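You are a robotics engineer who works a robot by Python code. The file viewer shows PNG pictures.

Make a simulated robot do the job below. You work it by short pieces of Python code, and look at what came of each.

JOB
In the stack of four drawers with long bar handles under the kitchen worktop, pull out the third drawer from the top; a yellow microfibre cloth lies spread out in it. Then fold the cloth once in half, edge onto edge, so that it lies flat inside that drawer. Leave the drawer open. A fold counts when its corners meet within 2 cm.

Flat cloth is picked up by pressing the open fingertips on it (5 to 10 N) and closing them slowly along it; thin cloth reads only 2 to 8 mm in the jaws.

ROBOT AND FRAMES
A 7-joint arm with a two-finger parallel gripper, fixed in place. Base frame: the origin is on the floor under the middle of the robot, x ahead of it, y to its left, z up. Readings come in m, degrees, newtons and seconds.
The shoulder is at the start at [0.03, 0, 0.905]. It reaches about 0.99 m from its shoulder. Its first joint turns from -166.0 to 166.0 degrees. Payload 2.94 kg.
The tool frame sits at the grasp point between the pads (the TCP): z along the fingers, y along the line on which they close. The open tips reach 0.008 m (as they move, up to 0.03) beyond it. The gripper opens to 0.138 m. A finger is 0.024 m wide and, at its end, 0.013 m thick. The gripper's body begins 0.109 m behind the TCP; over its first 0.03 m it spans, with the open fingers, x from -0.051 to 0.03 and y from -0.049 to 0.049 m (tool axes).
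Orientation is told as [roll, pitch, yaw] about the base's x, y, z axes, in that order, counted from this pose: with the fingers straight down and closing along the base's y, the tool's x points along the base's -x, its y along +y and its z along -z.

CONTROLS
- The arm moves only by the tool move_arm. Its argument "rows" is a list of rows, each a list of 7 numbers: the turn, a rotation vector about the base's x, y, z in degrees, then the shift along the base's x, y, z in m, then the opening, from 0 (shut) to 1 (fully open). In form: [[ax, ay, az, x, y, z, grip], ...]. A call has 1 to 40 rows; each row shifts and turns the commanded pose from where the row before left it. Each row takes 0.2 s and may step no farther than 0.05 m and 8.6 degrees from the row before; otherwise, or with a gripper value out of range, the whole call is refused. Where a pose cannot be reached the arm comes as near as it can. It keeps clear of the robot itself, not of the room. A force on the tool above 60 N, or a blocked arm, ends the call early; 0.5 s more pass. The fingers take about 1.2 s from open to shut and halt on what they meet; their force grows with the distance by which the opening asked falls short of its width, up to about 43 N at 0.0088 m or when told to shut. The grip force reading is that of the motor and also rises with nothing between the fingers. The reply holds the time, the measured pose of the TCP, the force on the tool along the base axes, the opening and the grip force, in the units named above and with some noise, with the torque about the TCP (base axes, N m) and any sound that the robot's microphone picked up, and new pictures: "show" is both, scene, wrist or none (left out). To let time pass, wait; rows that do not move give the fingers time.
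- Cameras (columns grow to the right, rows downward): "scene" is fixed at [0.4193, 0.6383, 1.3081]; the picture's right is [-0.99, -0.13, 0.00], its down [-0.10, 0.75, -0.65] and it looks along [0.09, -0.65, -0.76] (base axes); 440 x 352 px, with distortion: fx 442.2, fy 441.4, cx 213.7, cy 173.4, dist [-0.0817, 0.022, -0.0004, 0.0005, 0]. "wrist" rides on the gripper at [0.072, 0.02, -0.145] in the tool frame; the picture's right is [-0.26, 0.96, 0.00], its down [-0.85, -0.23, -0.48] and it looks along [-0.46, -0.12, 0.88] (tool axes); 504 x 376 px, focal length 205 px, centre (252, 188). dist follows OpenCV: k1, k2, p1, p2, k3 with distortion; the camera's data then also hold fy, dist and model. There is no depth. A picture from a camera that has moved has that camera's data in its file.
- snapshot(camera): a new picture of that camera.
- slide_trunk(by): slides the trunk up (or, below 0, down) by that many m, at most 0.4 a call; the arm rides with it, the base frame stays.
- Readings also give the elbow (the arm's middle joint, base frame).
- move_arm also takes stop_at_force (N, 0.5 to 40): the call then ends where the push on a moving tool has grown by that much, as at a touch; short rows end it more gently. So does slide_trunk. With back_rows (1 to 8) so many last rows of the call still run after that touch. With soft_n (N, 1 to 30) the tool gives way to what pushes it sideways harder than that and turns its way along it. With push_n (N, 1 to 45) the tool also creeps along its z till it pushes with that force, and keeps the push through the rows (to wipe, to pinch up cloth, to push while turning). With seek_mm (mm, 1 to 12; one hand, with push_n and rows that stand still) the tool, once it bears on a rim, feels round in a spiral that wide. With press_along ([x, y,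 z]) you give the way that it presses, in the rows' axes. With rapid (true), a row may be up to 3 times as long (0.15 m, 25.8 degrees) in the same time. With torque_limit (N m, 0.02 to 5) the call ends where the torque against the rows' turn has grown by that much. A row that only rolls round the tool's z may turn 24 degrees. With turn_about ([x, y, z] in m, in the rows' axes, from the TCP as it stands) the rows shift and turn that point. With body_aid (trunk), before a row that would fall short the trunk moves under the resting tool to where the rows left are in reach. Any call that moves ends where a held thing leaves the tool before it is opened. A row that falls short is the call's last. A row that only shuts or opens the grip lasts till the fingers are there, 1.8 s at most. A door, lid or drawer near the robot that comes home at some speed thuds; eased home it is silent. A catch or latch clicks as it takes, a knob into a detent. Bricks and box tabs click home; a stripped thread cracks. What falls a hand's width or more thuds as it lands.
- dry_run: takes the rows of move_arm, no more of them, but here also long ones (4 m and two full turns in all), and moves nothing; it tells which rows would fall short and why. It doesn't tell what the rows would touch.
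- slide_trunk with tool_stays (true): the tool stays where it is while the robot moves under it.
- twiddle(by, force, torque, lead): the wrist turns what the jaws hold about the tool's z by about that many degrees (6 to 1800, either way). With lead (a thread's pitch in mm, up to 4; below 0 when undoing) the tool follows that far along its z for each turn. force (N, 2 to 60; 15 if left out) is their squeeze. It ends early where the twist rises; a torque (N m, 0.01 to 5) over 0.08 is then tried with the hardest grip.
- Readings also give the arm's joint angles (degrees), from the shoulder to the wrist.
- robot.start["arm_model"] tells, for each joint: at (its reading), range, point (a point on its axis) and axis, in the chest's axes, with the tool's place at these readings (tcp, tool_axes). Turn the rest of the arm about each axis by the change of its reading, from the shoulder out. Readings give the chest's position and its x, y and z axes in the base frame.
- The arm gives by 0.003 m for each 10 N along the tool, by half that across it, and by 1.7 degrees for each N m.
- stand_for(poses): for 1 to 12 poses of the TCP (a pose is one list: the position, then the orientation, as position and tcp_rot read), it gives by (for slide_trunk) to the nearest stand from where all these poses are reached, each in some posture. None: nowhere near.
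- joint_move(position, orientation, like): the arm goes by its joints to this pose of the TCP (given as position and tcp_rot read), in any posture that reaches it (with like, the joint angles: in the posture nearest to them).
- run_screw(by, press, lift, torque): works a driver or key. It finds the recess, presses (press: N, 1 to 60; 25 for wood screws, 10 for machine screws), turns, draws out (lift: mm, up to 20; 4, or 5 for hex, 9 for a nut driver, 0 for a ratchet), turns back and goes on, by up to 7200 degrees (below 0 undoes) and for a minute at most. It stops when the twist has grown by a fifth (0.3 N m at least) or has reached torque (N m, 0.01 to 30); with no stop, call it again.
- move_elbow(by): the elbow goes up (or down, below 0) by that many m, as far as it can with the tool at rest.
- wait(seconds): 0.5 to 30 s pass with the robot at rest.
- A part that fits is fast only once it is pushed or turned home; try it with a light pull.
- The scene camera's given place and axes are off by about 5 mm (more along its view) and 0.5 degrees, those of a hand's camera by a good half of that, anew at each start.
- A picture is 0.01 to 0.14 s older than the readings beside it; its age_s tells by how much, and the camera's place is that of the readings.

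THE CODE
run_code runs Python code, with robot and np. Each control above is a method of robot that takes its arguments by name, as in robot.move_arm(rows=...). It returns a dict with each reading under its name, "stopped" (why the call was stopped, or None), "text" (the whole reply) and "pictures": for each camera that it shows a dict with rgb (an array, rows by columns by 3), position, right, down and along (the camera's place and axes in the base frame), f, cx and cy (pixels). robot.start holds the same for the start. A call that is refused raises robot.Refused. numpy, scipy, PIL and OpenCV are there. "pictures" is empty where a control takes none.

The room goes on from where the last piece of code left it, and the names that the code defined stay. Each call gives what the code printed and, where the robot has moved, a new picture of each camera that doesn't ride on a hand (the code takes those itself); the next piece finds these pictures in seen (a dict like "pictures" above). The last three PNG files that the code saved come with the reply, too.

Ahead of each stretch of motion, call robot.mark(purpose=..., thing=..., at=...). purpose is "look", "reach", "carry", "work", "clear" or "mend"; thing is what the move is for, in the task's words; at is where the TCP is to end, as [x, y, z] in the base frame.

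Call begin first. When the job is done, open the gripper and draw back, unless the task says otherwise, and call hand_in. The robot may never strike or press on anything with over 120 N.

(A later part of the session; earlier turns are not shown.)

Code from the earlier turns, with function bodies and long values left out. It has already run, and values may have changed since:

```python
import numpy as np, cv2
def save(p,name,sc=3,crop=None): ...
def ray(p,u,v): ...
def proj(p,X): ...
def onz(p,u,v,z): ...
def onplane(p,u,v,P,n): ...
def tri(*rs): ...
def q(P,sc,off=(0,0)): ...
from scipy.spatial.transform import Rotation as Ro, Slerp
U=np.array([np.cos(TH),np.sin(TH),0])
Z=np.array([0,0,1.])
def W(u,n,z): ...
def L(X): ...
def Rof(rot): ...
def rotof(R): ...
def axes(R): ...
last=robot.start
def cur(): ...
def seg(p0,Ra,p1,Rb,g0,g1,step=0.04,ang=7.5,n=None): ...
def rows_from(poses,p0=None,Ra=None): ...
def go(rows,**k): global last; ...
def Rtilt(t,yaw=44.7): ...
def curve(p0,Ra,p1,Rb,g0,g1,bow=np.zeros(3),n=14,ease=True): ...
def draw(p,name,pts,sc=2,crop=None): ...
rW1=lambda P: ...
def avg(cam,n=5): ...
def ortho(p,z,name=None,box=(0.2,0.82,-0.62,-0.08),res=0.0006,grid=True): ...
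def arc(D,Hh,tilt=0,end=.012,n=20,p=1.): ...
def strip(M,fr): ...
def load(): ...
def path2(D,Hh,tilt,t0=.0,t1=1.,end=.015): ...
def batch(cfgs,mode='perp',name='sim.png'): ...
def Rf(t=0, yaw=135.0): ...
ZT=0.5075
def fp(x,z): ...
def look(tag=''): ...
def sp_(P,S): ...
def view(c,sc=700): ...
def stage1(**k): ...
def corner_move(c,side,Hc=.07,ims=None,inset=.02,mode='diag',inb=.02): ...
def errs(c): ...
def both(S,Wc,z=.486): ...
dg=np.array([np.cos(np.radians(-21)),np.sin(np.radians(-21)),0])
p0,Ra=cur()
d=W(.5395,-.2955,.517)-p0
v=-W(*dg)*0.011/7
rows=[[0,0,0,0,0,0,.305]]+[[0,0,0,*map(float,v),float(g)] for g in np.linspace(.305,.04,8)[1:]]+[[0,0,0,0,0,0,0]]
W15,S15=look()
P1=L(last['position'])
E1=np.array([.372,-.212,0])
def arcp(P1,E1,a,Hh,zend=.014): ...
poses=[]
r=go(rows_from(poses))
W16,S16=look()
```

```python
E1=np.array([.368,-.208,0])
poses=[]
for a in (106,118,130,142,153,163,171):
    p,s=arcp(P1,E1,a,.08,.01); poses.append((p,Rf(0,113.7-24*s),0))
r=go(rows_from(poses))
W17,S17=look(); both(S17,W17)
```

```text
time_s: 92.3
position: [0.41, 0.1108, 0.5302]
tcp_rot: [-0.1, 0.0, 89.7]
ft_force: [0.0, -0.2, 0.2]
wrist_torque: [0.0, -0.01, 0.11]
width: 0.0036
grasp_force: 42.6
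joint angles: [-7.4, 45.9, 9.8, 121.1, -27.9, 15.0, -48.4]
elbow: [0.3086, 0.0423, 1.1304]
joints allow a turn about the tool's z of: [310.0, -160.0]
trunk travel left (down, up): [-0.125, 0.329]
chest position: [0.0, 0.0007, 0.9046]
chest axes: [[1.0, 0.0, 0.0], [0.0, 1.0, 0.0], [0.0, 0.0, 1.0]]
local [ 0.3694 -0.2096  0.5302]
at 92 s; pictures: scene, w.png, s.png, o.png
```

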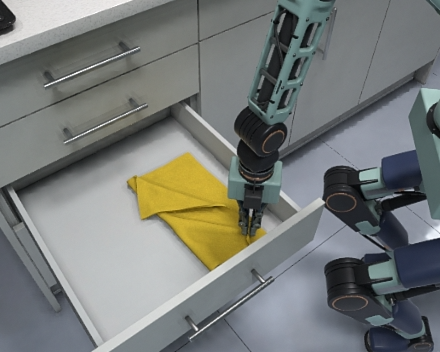

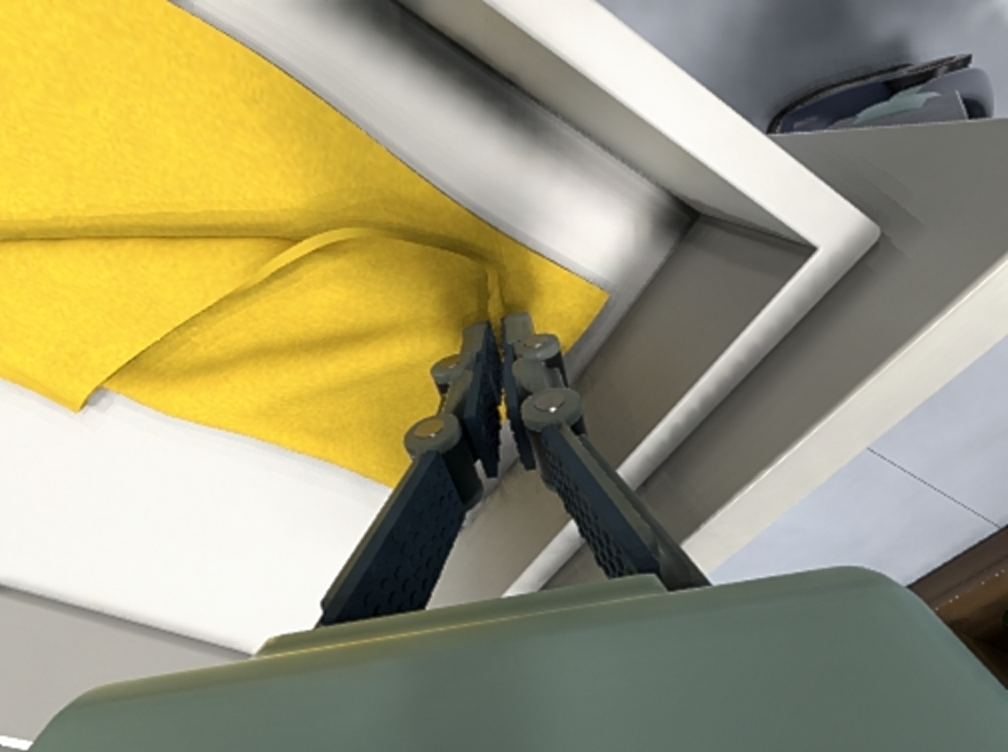

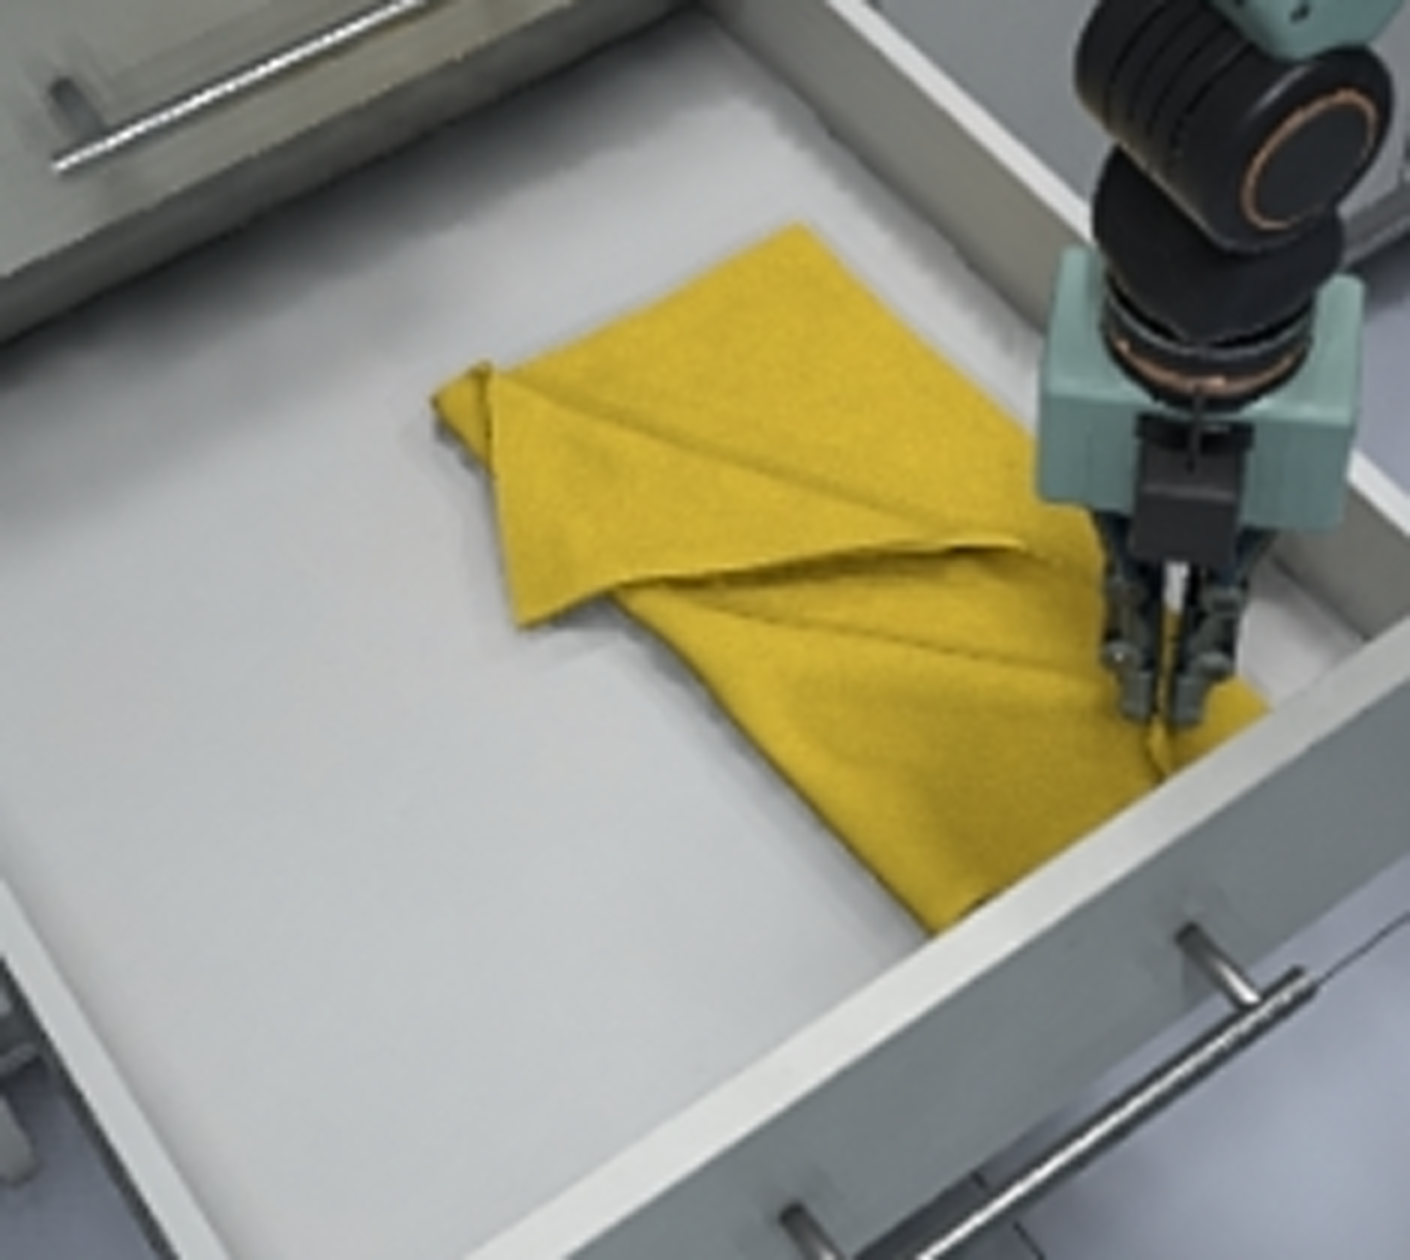

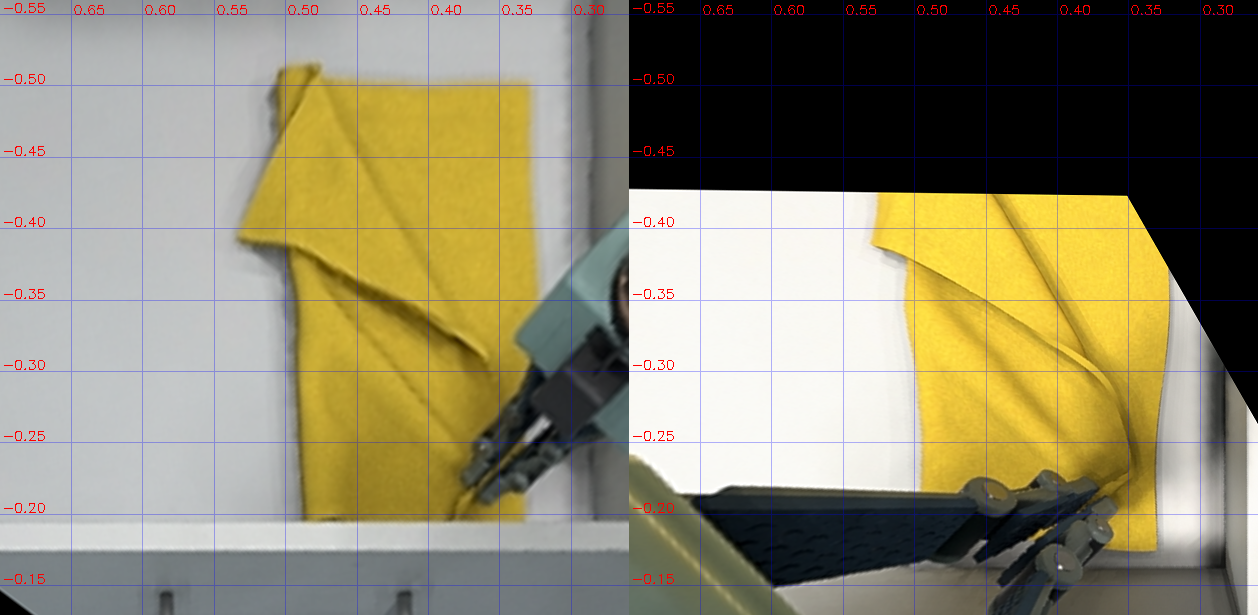

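```python
Re=Rf(0,89.7)
e=W(.3665,-.207,ZT+.012); p0,Ra=cur()
r=go(rows_from([(p0+(e-p0)*.6,Re,0),(e,Re,0),(e,Re,.08),(e,Re,.17),(e,Re,.17)]))
robot.mark(purpose='clear',thing='front corner of the cloth',at=list(W(.372,-.213,.575)))
p0,Ra=cur()
r=go(rows_from([(p0+Z*.012,Re,.17),(W(.368,-.209,.552),Re,.17),(W(.373,-.214,.575),Re,.17)]))
W18,S18=look(); both(S18,W18)
```

```text
time_s: 93.8
position: [0.4054, 0.1093, 0.5176]
tcp_rot: [-0.1, -0.2, 89.5]
ft_force: [-1.1, -0.6, -0.1]
mean force: [0.05, -0.04, 0.25]
wrist_torque: [0.0, -0.02, 0.0]
width: 0.0238
grasp_force: 0.1
joint angles: [-8.6, 47.3, 8.5, 121.4, -28.2, 13.0, -47.5]
elbow: [0.3116, 0.0488, 1.1262]
joints allow a turn about the tool's z of: [310.0, -160.0]
trunk travel left (down, up): [-0.125, 0.329]
chest position: [0.0, 0.0007, 0.9046]
chest axes: [[1.0, 0.0, 0.0], [0.0, 1.0, 0.0], [0.0, 0.0, 1.0]]
local [ 0.365  -0.2075  0.5176]
time_s: 94.9
position: [0.4177, 0.1109, 0.5772]
tcp_rot: [0.0, 0.2, 89.8]
ft_force: [0.5, -0.4, -0.5]
wrist_torque: [0.0, 0.02, 0.01]
width: 0.0238
grasp_force: 0.1
joint angles: [-3.4, 39.4, 14.7, 121.4, -25.7, 22.3, -50.9]
elbow: [0.2812, 0.0225, 1.1632]
joints allow a turn about the tool's z of: [300.0, -160.0]
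trunk travel left (down, up): [-0.125, 0.329]
chest position: [0.0001, 0.0007, 0.9045]
chest axes: [[1.0, 0.0, -0.0001], [0.0, 1.0, 0.0], [0.0001, 0.0, 1.0]]
local [ 0.3749 -0.215   0.5772]
at 95 s; pictures: scene, w.png, s.png, o.png
```

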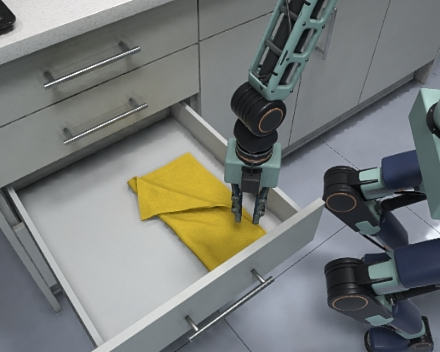

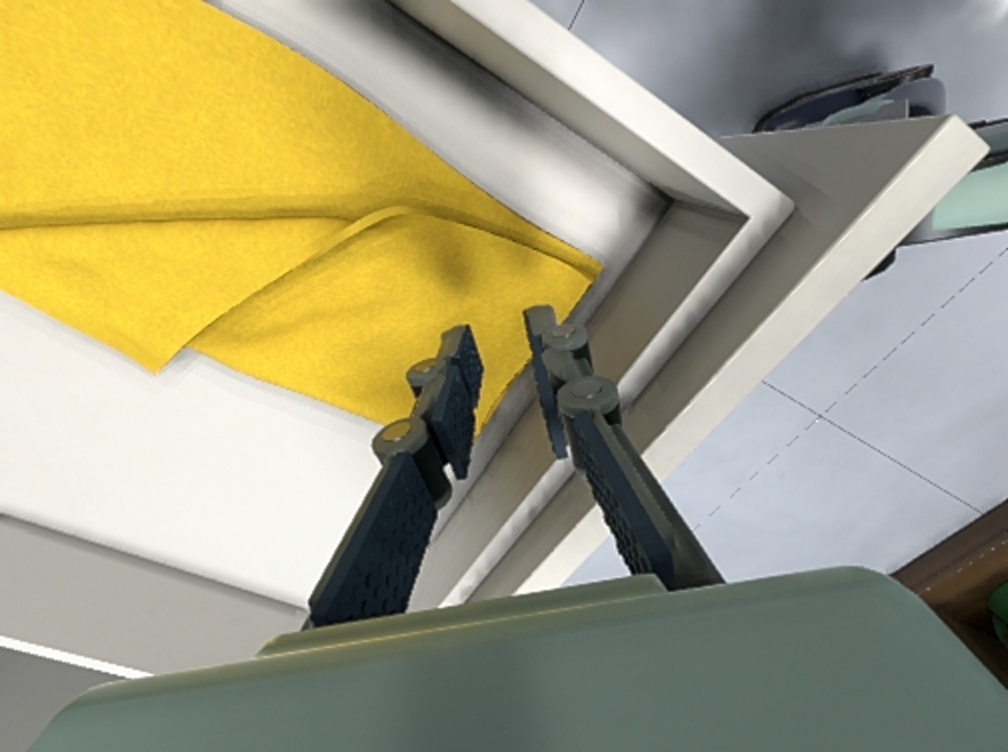

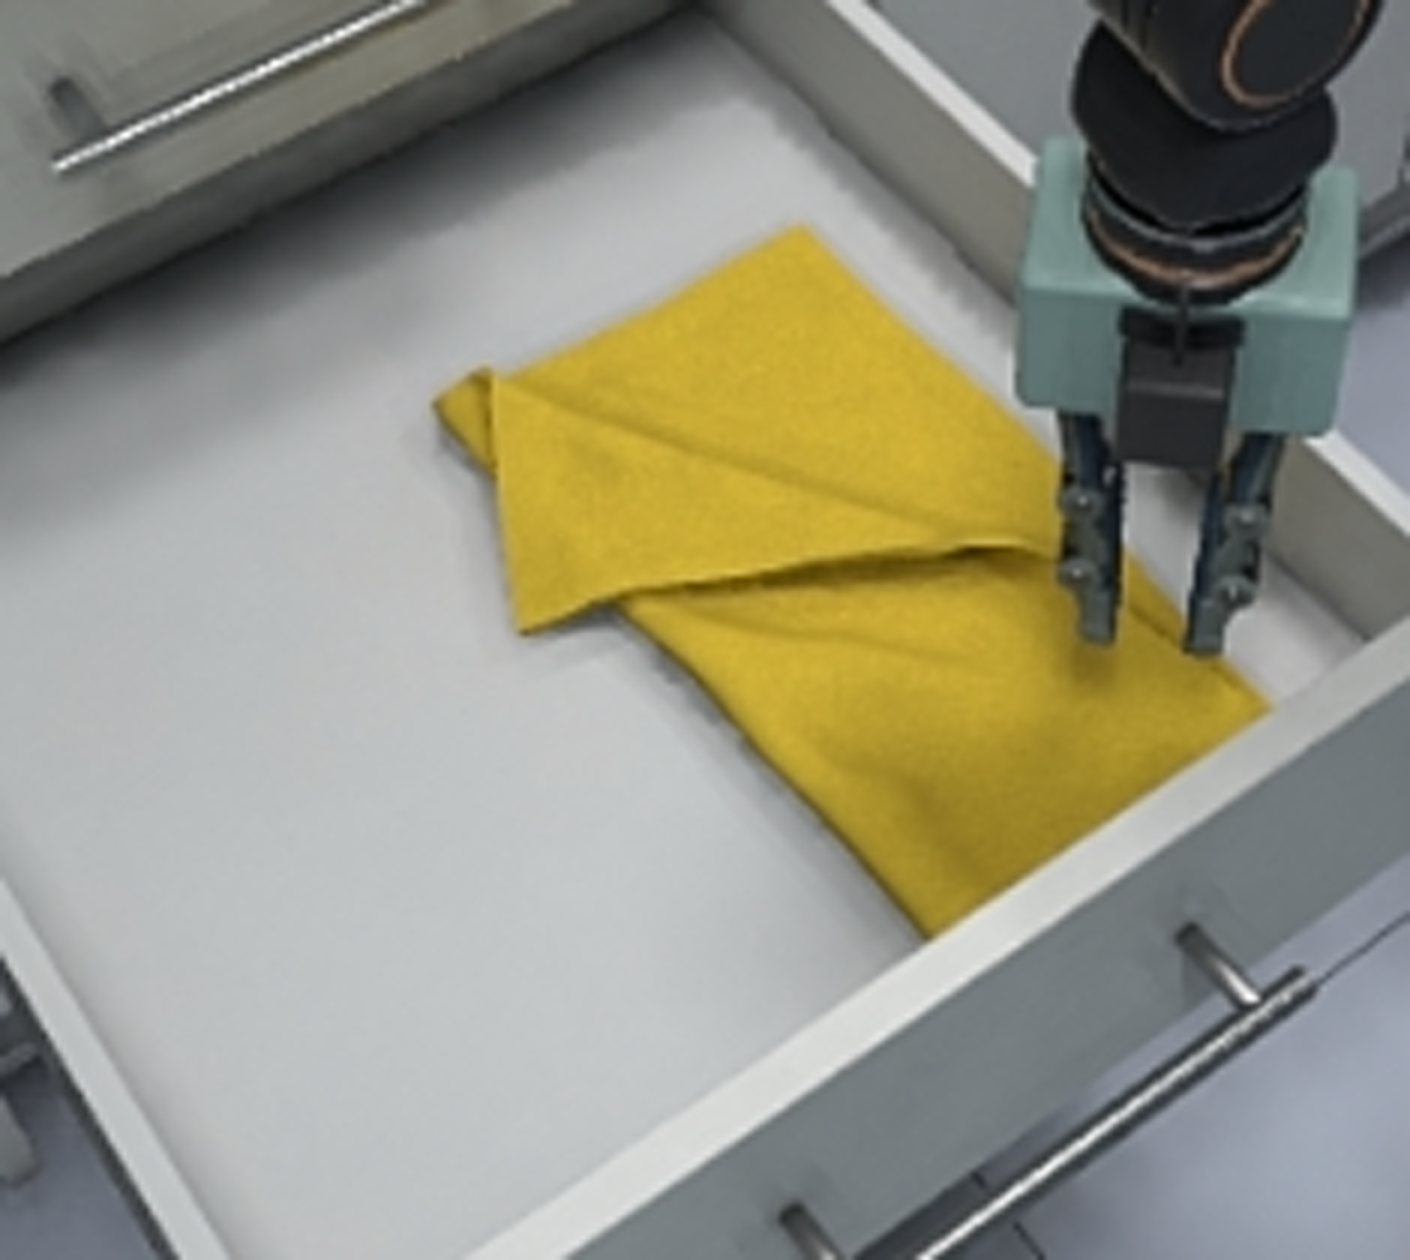

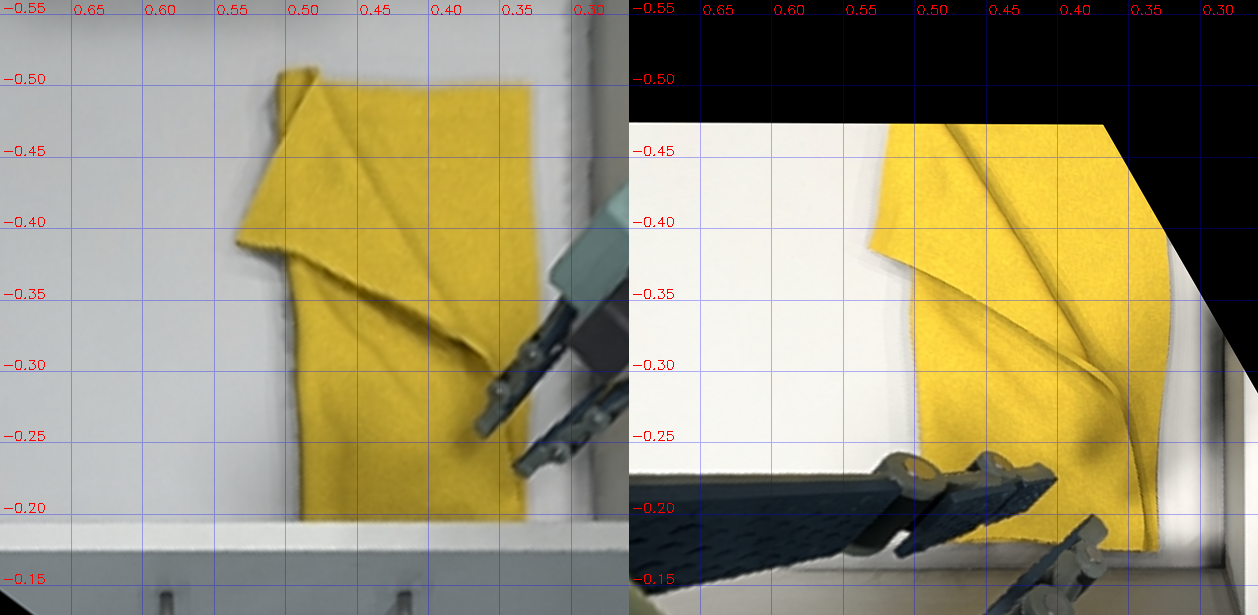

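```python
X,e=tri(sp_((520,633),S18),ray(W18,*q((157,374),2))); print('back tip',L(X),e)
tipb=L(onz(W18,*q((157,374),2),.486)); print(tipb)
db=np.array([np.cos(np.radians(19)),np.sin(np.radians(19)),0]); YB=134.7+19-180; Rb=Rf(0,YB)
t1=tipb-db*.010
p0,Ra=cur()
poses=curve(p0,Ra,W(t1[0],t1[1],.53),Rb,.17,0,bow=Z*.025,n=15,ease=False)
poses=[(p,R,.17 if i<9 else (.1 if i==9 else (.04 if i==10 else 0))) for i,(p,R,g) in enumerate(poses)]
rows=rows_from(poses)
def Rl(yaw,lean): return Ro.from_rotvec(-U*lean,degrees=True)*Ro.from_euler('z',yaw,degrees=True)
print(robot.dry_run(rows=rows_from(poses+[(W(.56,-.38,.507),Rb,0),(W(.45,-.42,.60),Rl(-13,6),0),(W(.36,-.47,.52),Rl(0,10),0)]))['text'])
robot.mark(purpose='reach',thing='back corner of the cloth',at=list(W(t1[0],t1[1],.507)))
r=go(rows)
W19,S19=look(); both(S19,W19)
```

```text
back tip [ 0.5349 -0.3887  0.4846] [0.0025, 0.0025]
[ 0.5322 -0.3851  0.486 ]
every row is in reach
time_s: 98.3
position: [0.6426, 0.0918, 0.5286]
tcp_rot: [0.1, -0.2, -26.3]
ft_force: [0.1, 0.2, 0.2]
wrist_torque: [0.0, 0.01, 0.03]
width: 0.0
grasp_force: 32.8
joint angles: [-13.3, 66.5, -8.7, 67.8, 11.1, 46.3, 28.4]
elbow: [0.3641, 0.0735, 1.014]
joints allow a turn about the tool's z of: [170.0, -230.0]
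trunk travel left (down, up): [-0.125, 0.329]
chest position: [-0.0001, 0.0007, 0.9046]
chest axes: [[1.0, 0.0, 0.0001], [0.0, 1.0, 0.0], [-0.0001, 0.0, 1.0]]
local [ 0.5213 -0.3868  0.5286]
at 98 s; pictures: scene, w.png, s.png, o.png
```

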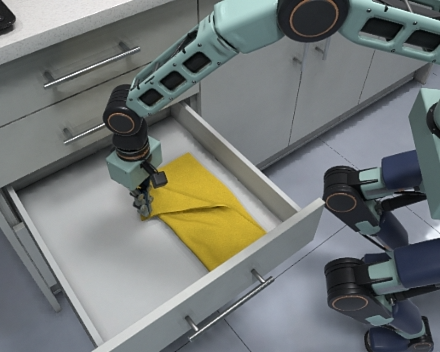

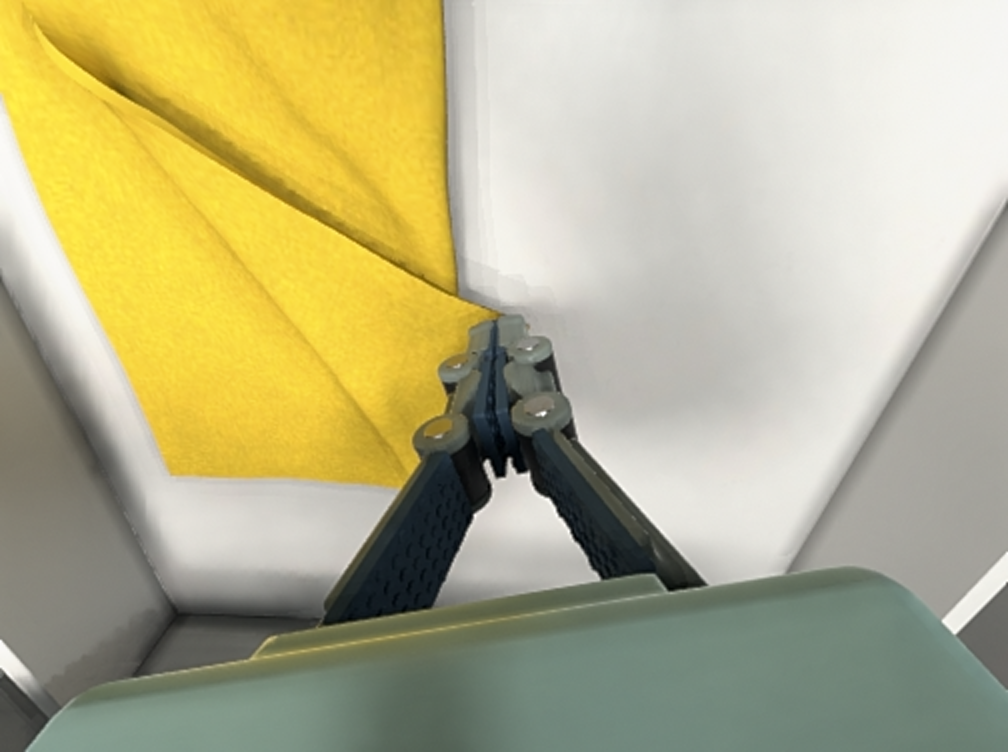

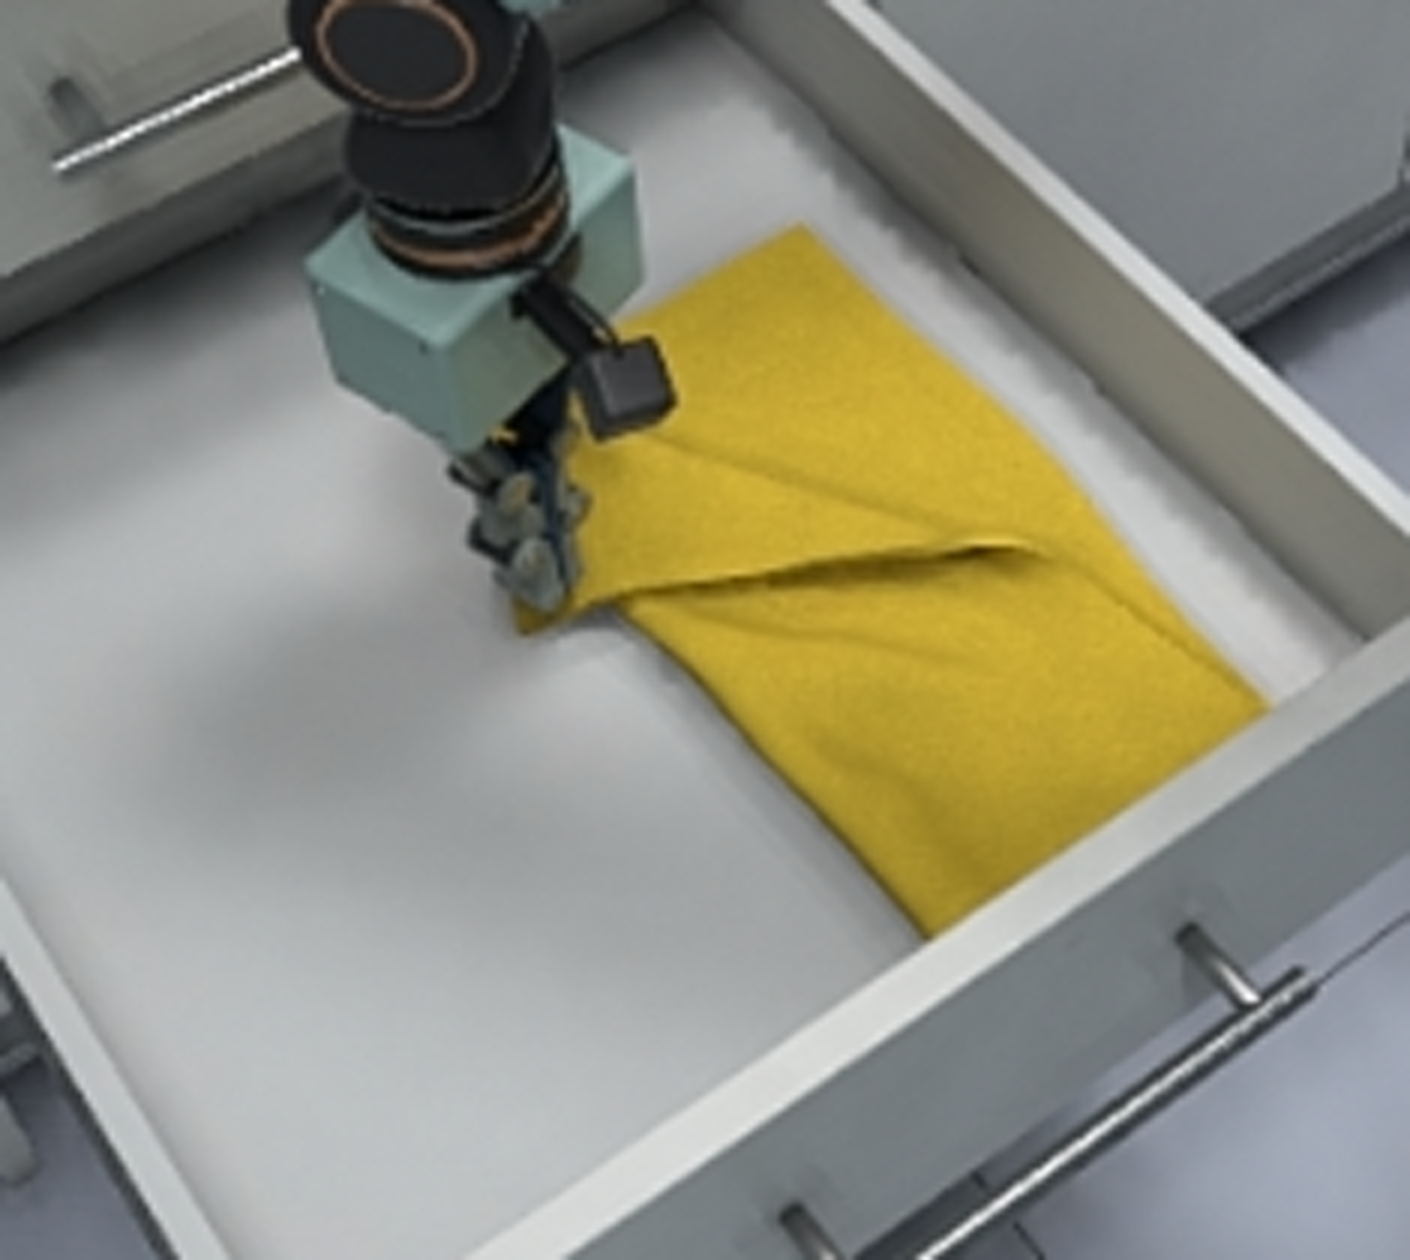

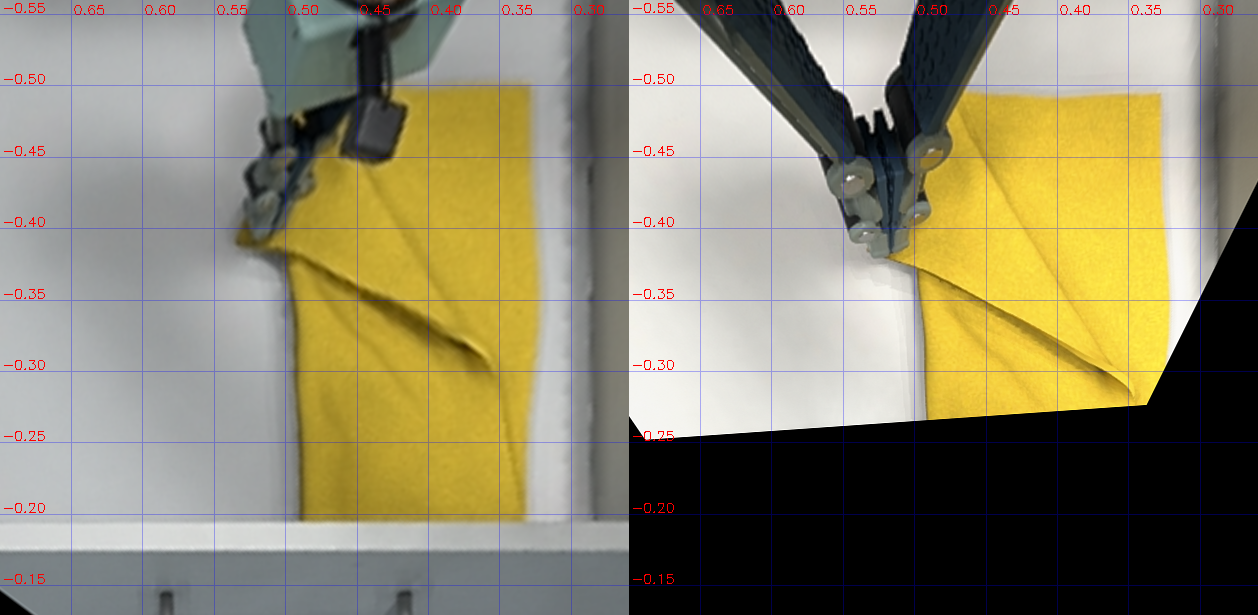

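```python
p0,Ra=cur(); d=W(.5235,-.389,.517)-p0
r=go([[0,0,0,*map(float,d),0]]+[[0,0,0,0,0,-.003,0]]*5,stop_at_force=3.5)
la=L(last['position'])
v=W(np.cos(np.radians(28)),np.sin(np.radians(28)),0)
robot.mark(purpose='work',thing='back corner of the cloth',at=list(np.array(last['position'])+v*.03))
r=go([[0,0,0,*map(float,v*s),0] for s in (.004,.007,.008,.007,.004)])
tip2=np.array([.533,-.386,.486])+(L(last['position'])-la)*[1,1,0]
t2=tip2-db*.027; p0,Ra=cur(); l0=L(p0)
robot.mark(purpose='reach',thing='back corner of the cloth',at=list(W(t2[0],t2[1],.509)))
r=go(rows_from([(p0+Z*.008,Rb,0),(W(*(l0*.8+t2*.2)[:2],.524),Rb,.1),(W(*(l0*.3+t2*.7)[:2],.53),Rb,.24),(W(t2[0],t2[1],.528),Rb,.305)]))
W20,S20=look()
ortho(W20,0.485,'o.png',box=(.48,.60,-.44,-.32),res=.00015); print(tip2,t2)
```

```text
time_s: 100.5
position: [0.6466, 0.0911, 0.506]
tcp_rot: [0.2, -0.4, -26.0]
ft_force: [-0.7, 0.0, 1.3]
wrist_torque: [-0.03, 0.0, 0.0]
width: 0.0
grasp_force: 33.4
joint angles: [-13.0, 69.5, -8.5, 65.5, 11.1, 45.4, 28.3]
elbow: [0.3703, 0.0728, 1.0016]
joints allow a turn about the tool's z of: [160.0, -230.0]
trunk travel left (down, up): [-0.125, 0.329]
chest position: [-0.0001, 0.0007, 0.9046]
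chest axes: [[1.0, 0.0, 0.0002], [0.0, 1.0, 0.0], [-0.0002, 0.0, 1.0]]
stopped in row 6: the force on the tool changed by as much as was asked; the commanded pose now lies on the row's line, as far along as the tool got
local [ 0.5237 -0.3901  0.506 ]
time_s: 101.7
position: [0.6547, 0.1199, 0.5071]
tcp_rot: [0.1, -0.3, -26.1]
ft_force: [0.5, 0.1, 0.5]
wrist_torque: [-0.02, -0.01, 0.01]
width: 0.0
grasp_force: 32.6
joint angles: [-15.4, 71.7, -8.8, 60.7, 11.1, 48.1, 31.3]
elbow: [0.3722, 0.0888, 0.9877]
joints allow a turn about the tool's z of: [160.0, -230.0]
trunk travel left (down, up): [-0.125, 0.329]
chest position: [-0.0001, 0.0007, 0.9046]
chest axes: [[1.0, 0.0, 0.0002], [0.0, 1.0, 0.0], [-0.0002, 0.0, 1.0]]
local [ 0.5497 -0.3753  0.5071]
time_s: 102.9
position: [0.6469, 0.1066, 0.5266]
tcp_rot: [0.0, 0.6, -26.3]
ft_force: [0.5, -0.4, 0.3]
wrist_torque: [-0.01, 0.01, 0.0]
width: 0.0417
grasp_force: 0.1
joint angles: [-14.1, 67.9, -8.5, 65.0, 11.2, 48.2, 29.8]
elbow: [0.3684, 0.0807, 1.0088]
joints allow a turn about the tool's z of: [160.0, -230.0]
trunk travel left (down, up): [-0.125, 0.329]
chest position: [0.0, 0.0007, 0.9046]
chest axes: [[1.0, 0.0, 0.0], [0.0, 1.0, 0.0], [0.0, 0.0, 1.0]]
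local [ 0.5348 -0.3793  0.5266]
[ 0.559  -0.3712  0.486 ] [ 0.5335 -0.38    0.486 ]
at 103 s; pictures: scene, w.png, s.png, o.png
```

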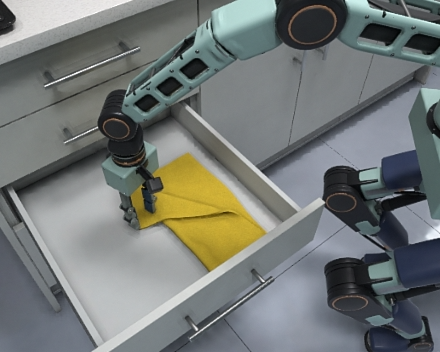

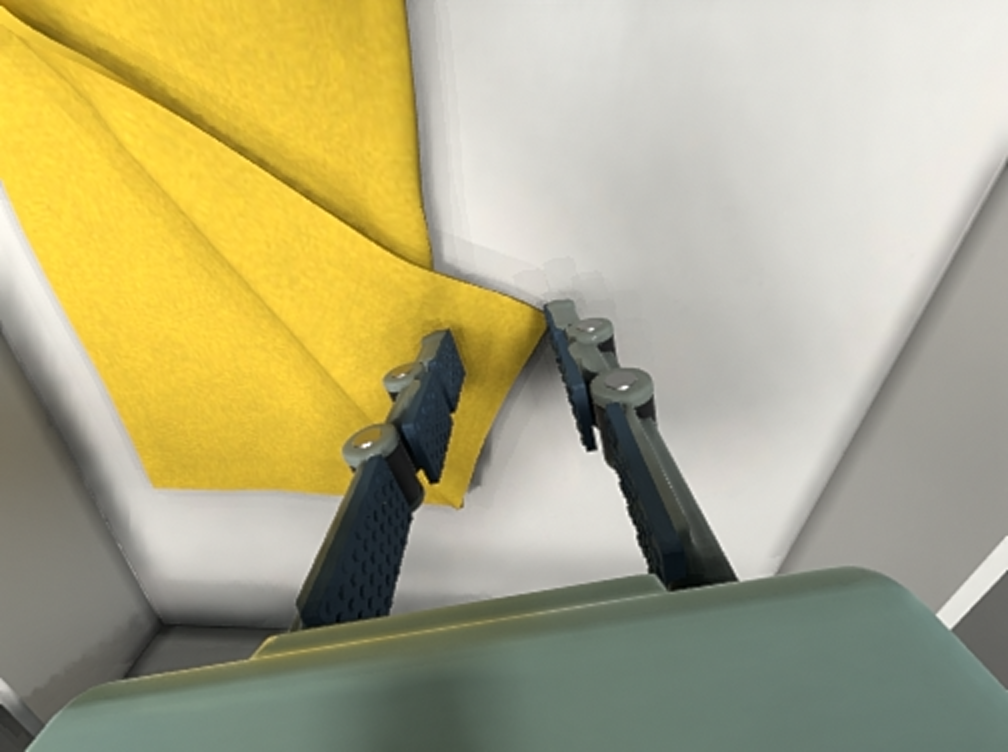

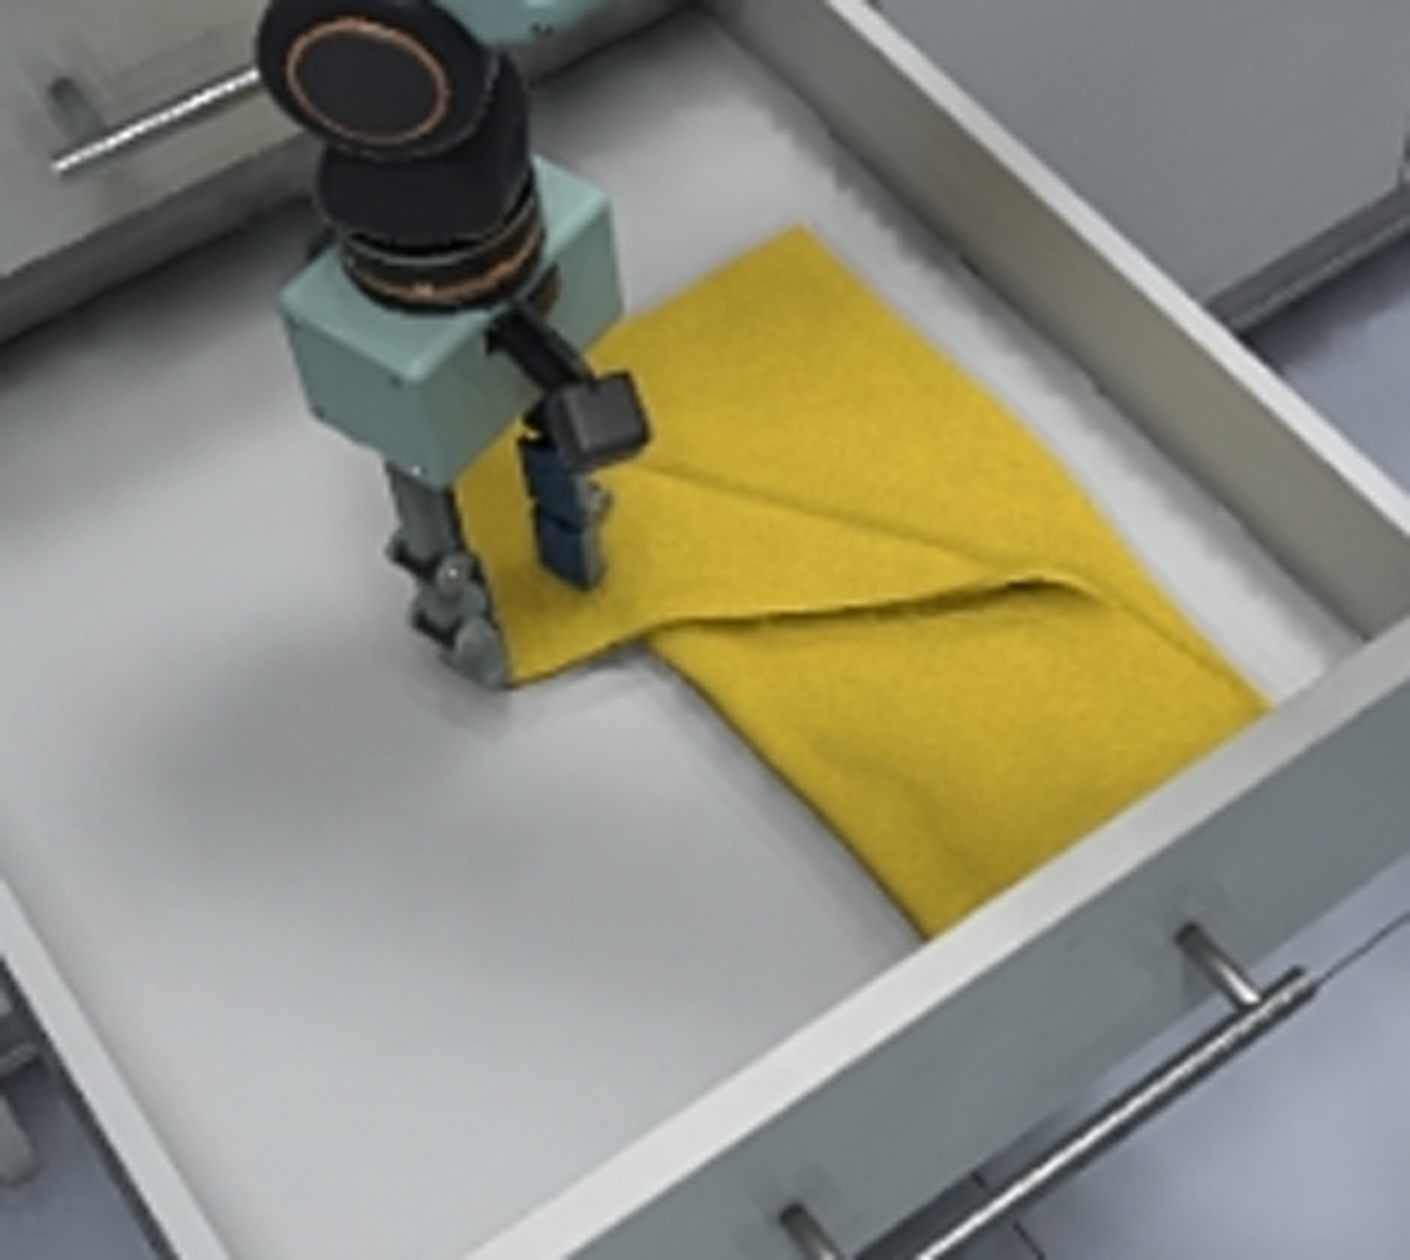

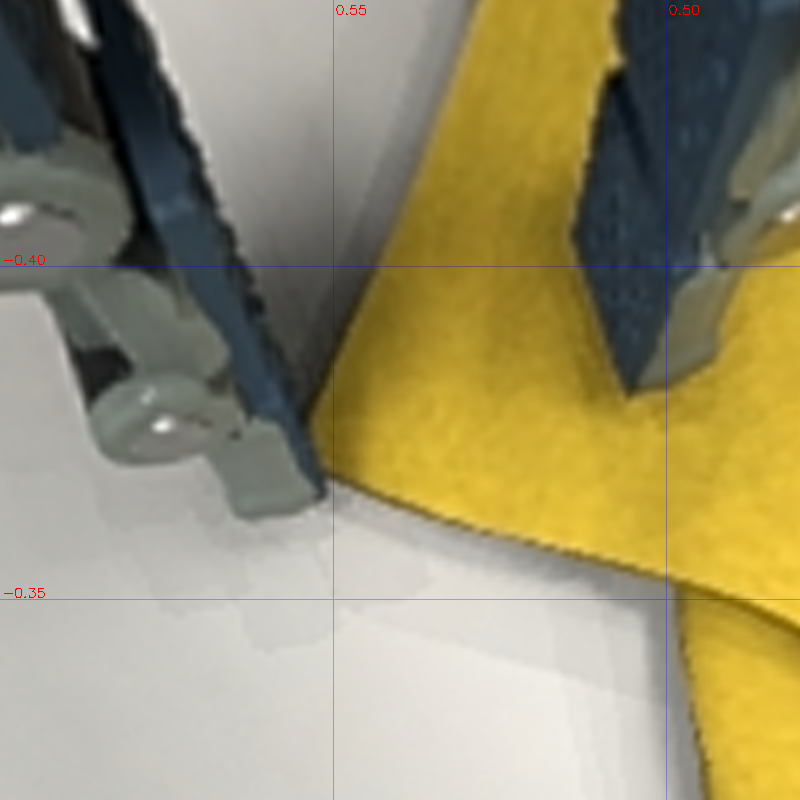

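```python
p0,Ra=cur(); d=W(.5305,-.3797,.517)-p0
r=go([[0,0,0,*map(float,d),.305]]+[[0,0,0,0,0,-.003,.305]]*5,stop_at_force=3.5,show='wrist')
save(r['pictures']['wrist'],'w3.png',6,(180,95,325,225))
```

```text
time_s: 104.5
position: [0.6443, 0.1023, 0.5125]
tcp_rot: [-0.1, 0.6, -26.4]
ft_force: [0.2, 0.7, 2.2]
wrist_torque: [-0.07, 0.06, 0.05]
width: 0.0417
grasp_force: 0.0
joint angles: [-13.9, 69.3, -8.4, 64.7, 11.2, 47.2, 29.6]
elbow: [0.3715, 0.0807, 1.0013]
joints allow a turn about the tool's z of: [160.0, -230.0]
trunk travel left (down, up): [-0.125, 0.329]
chest position: [-0.0001, 0.0007, 0.9046]
chest axes: [[1.0, 0.0, 0.0002], [0.0, 1.0, 0.0], [-0.0002, 0.0, 1.0]]
stopped in row 5: the force on the tool changed by as much as was asked; the commanded pose now lies on the row's line, as far along as the tool got
local [ 0.5299 -0.3805  0.5125]
at 105 s; pictures: scene, w3.png
```

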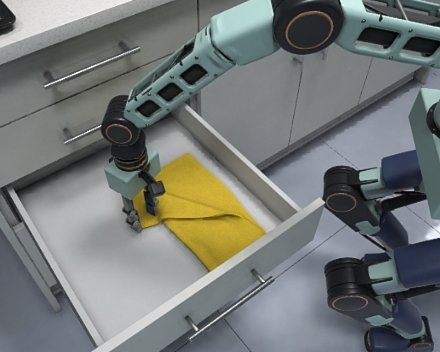

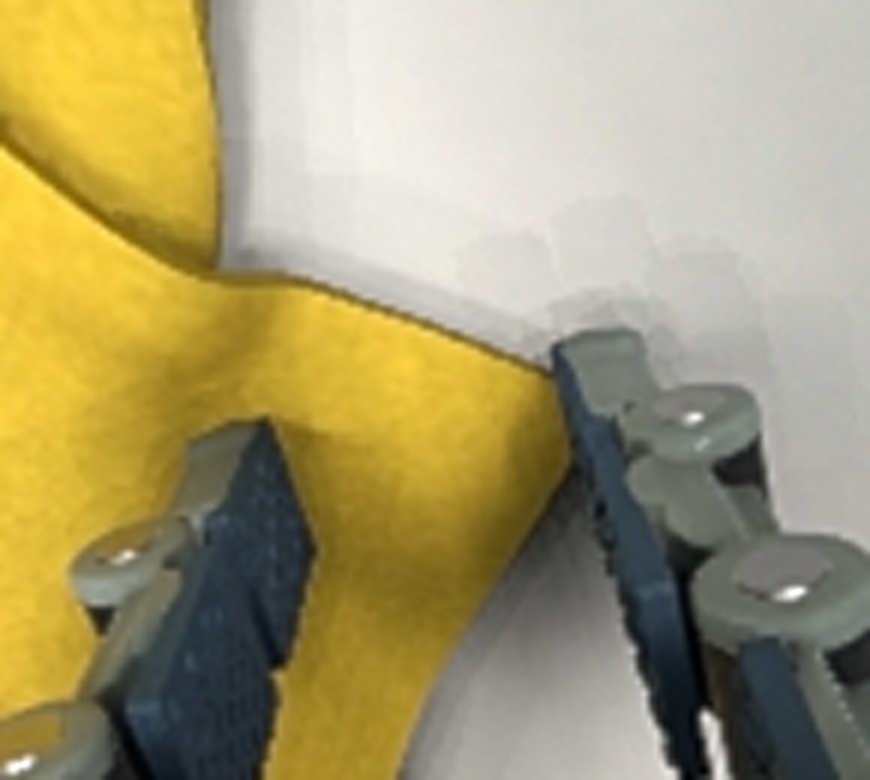

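```python
robot.mark(purpose='work',thing='back corner of the cloth',at=list(last['position']))
v=-W(*db)*0.012/7
rows=[[0,0,0,0,0,0,.305]]*2+[[0,0,0,*map(float,v),float(g)] for g in np.linspace(.305,.04,8)[1:]]+[[0,0,0,0,0,0,0]]
r=go(rows,push_n=7)
W21,S21=look(); save(W21,'w2.png',8,(190,105,315,225))
```

```text
time_s: 111.5
position: [0.6391, 0.0913, 0.5086]
tcp_rot: [0.0, 0.2, -26.5]
ft_force: [0.2, 0.9, 6.5]
wrist_torque: [0.02, 0.04, -0.02]
width: 0.0056
grasp_force: 5.2
joint angles: [-13.2, 68.7, -8.3, 67.3, 11.2, 45.0, 28.6]
elbow: [0.3721, 0.0759, 1.0051]
joints allow a turn about the tool's z of: [170.0, -230.0]
trunk travel left (down, up): [-0.125, 0.329]
chest position: [-0.0004, 0.0007, 0.9046]
chest axes: [[1.0, 0.0, 0.0007], [0.0, 1.0, 0.0], [-0.0007, 0.0, 1.0]]
local [ 0.5185 -0.3846  0.5086]
at 112 s; pictures: scene, w.png, s.png, w2.png
```

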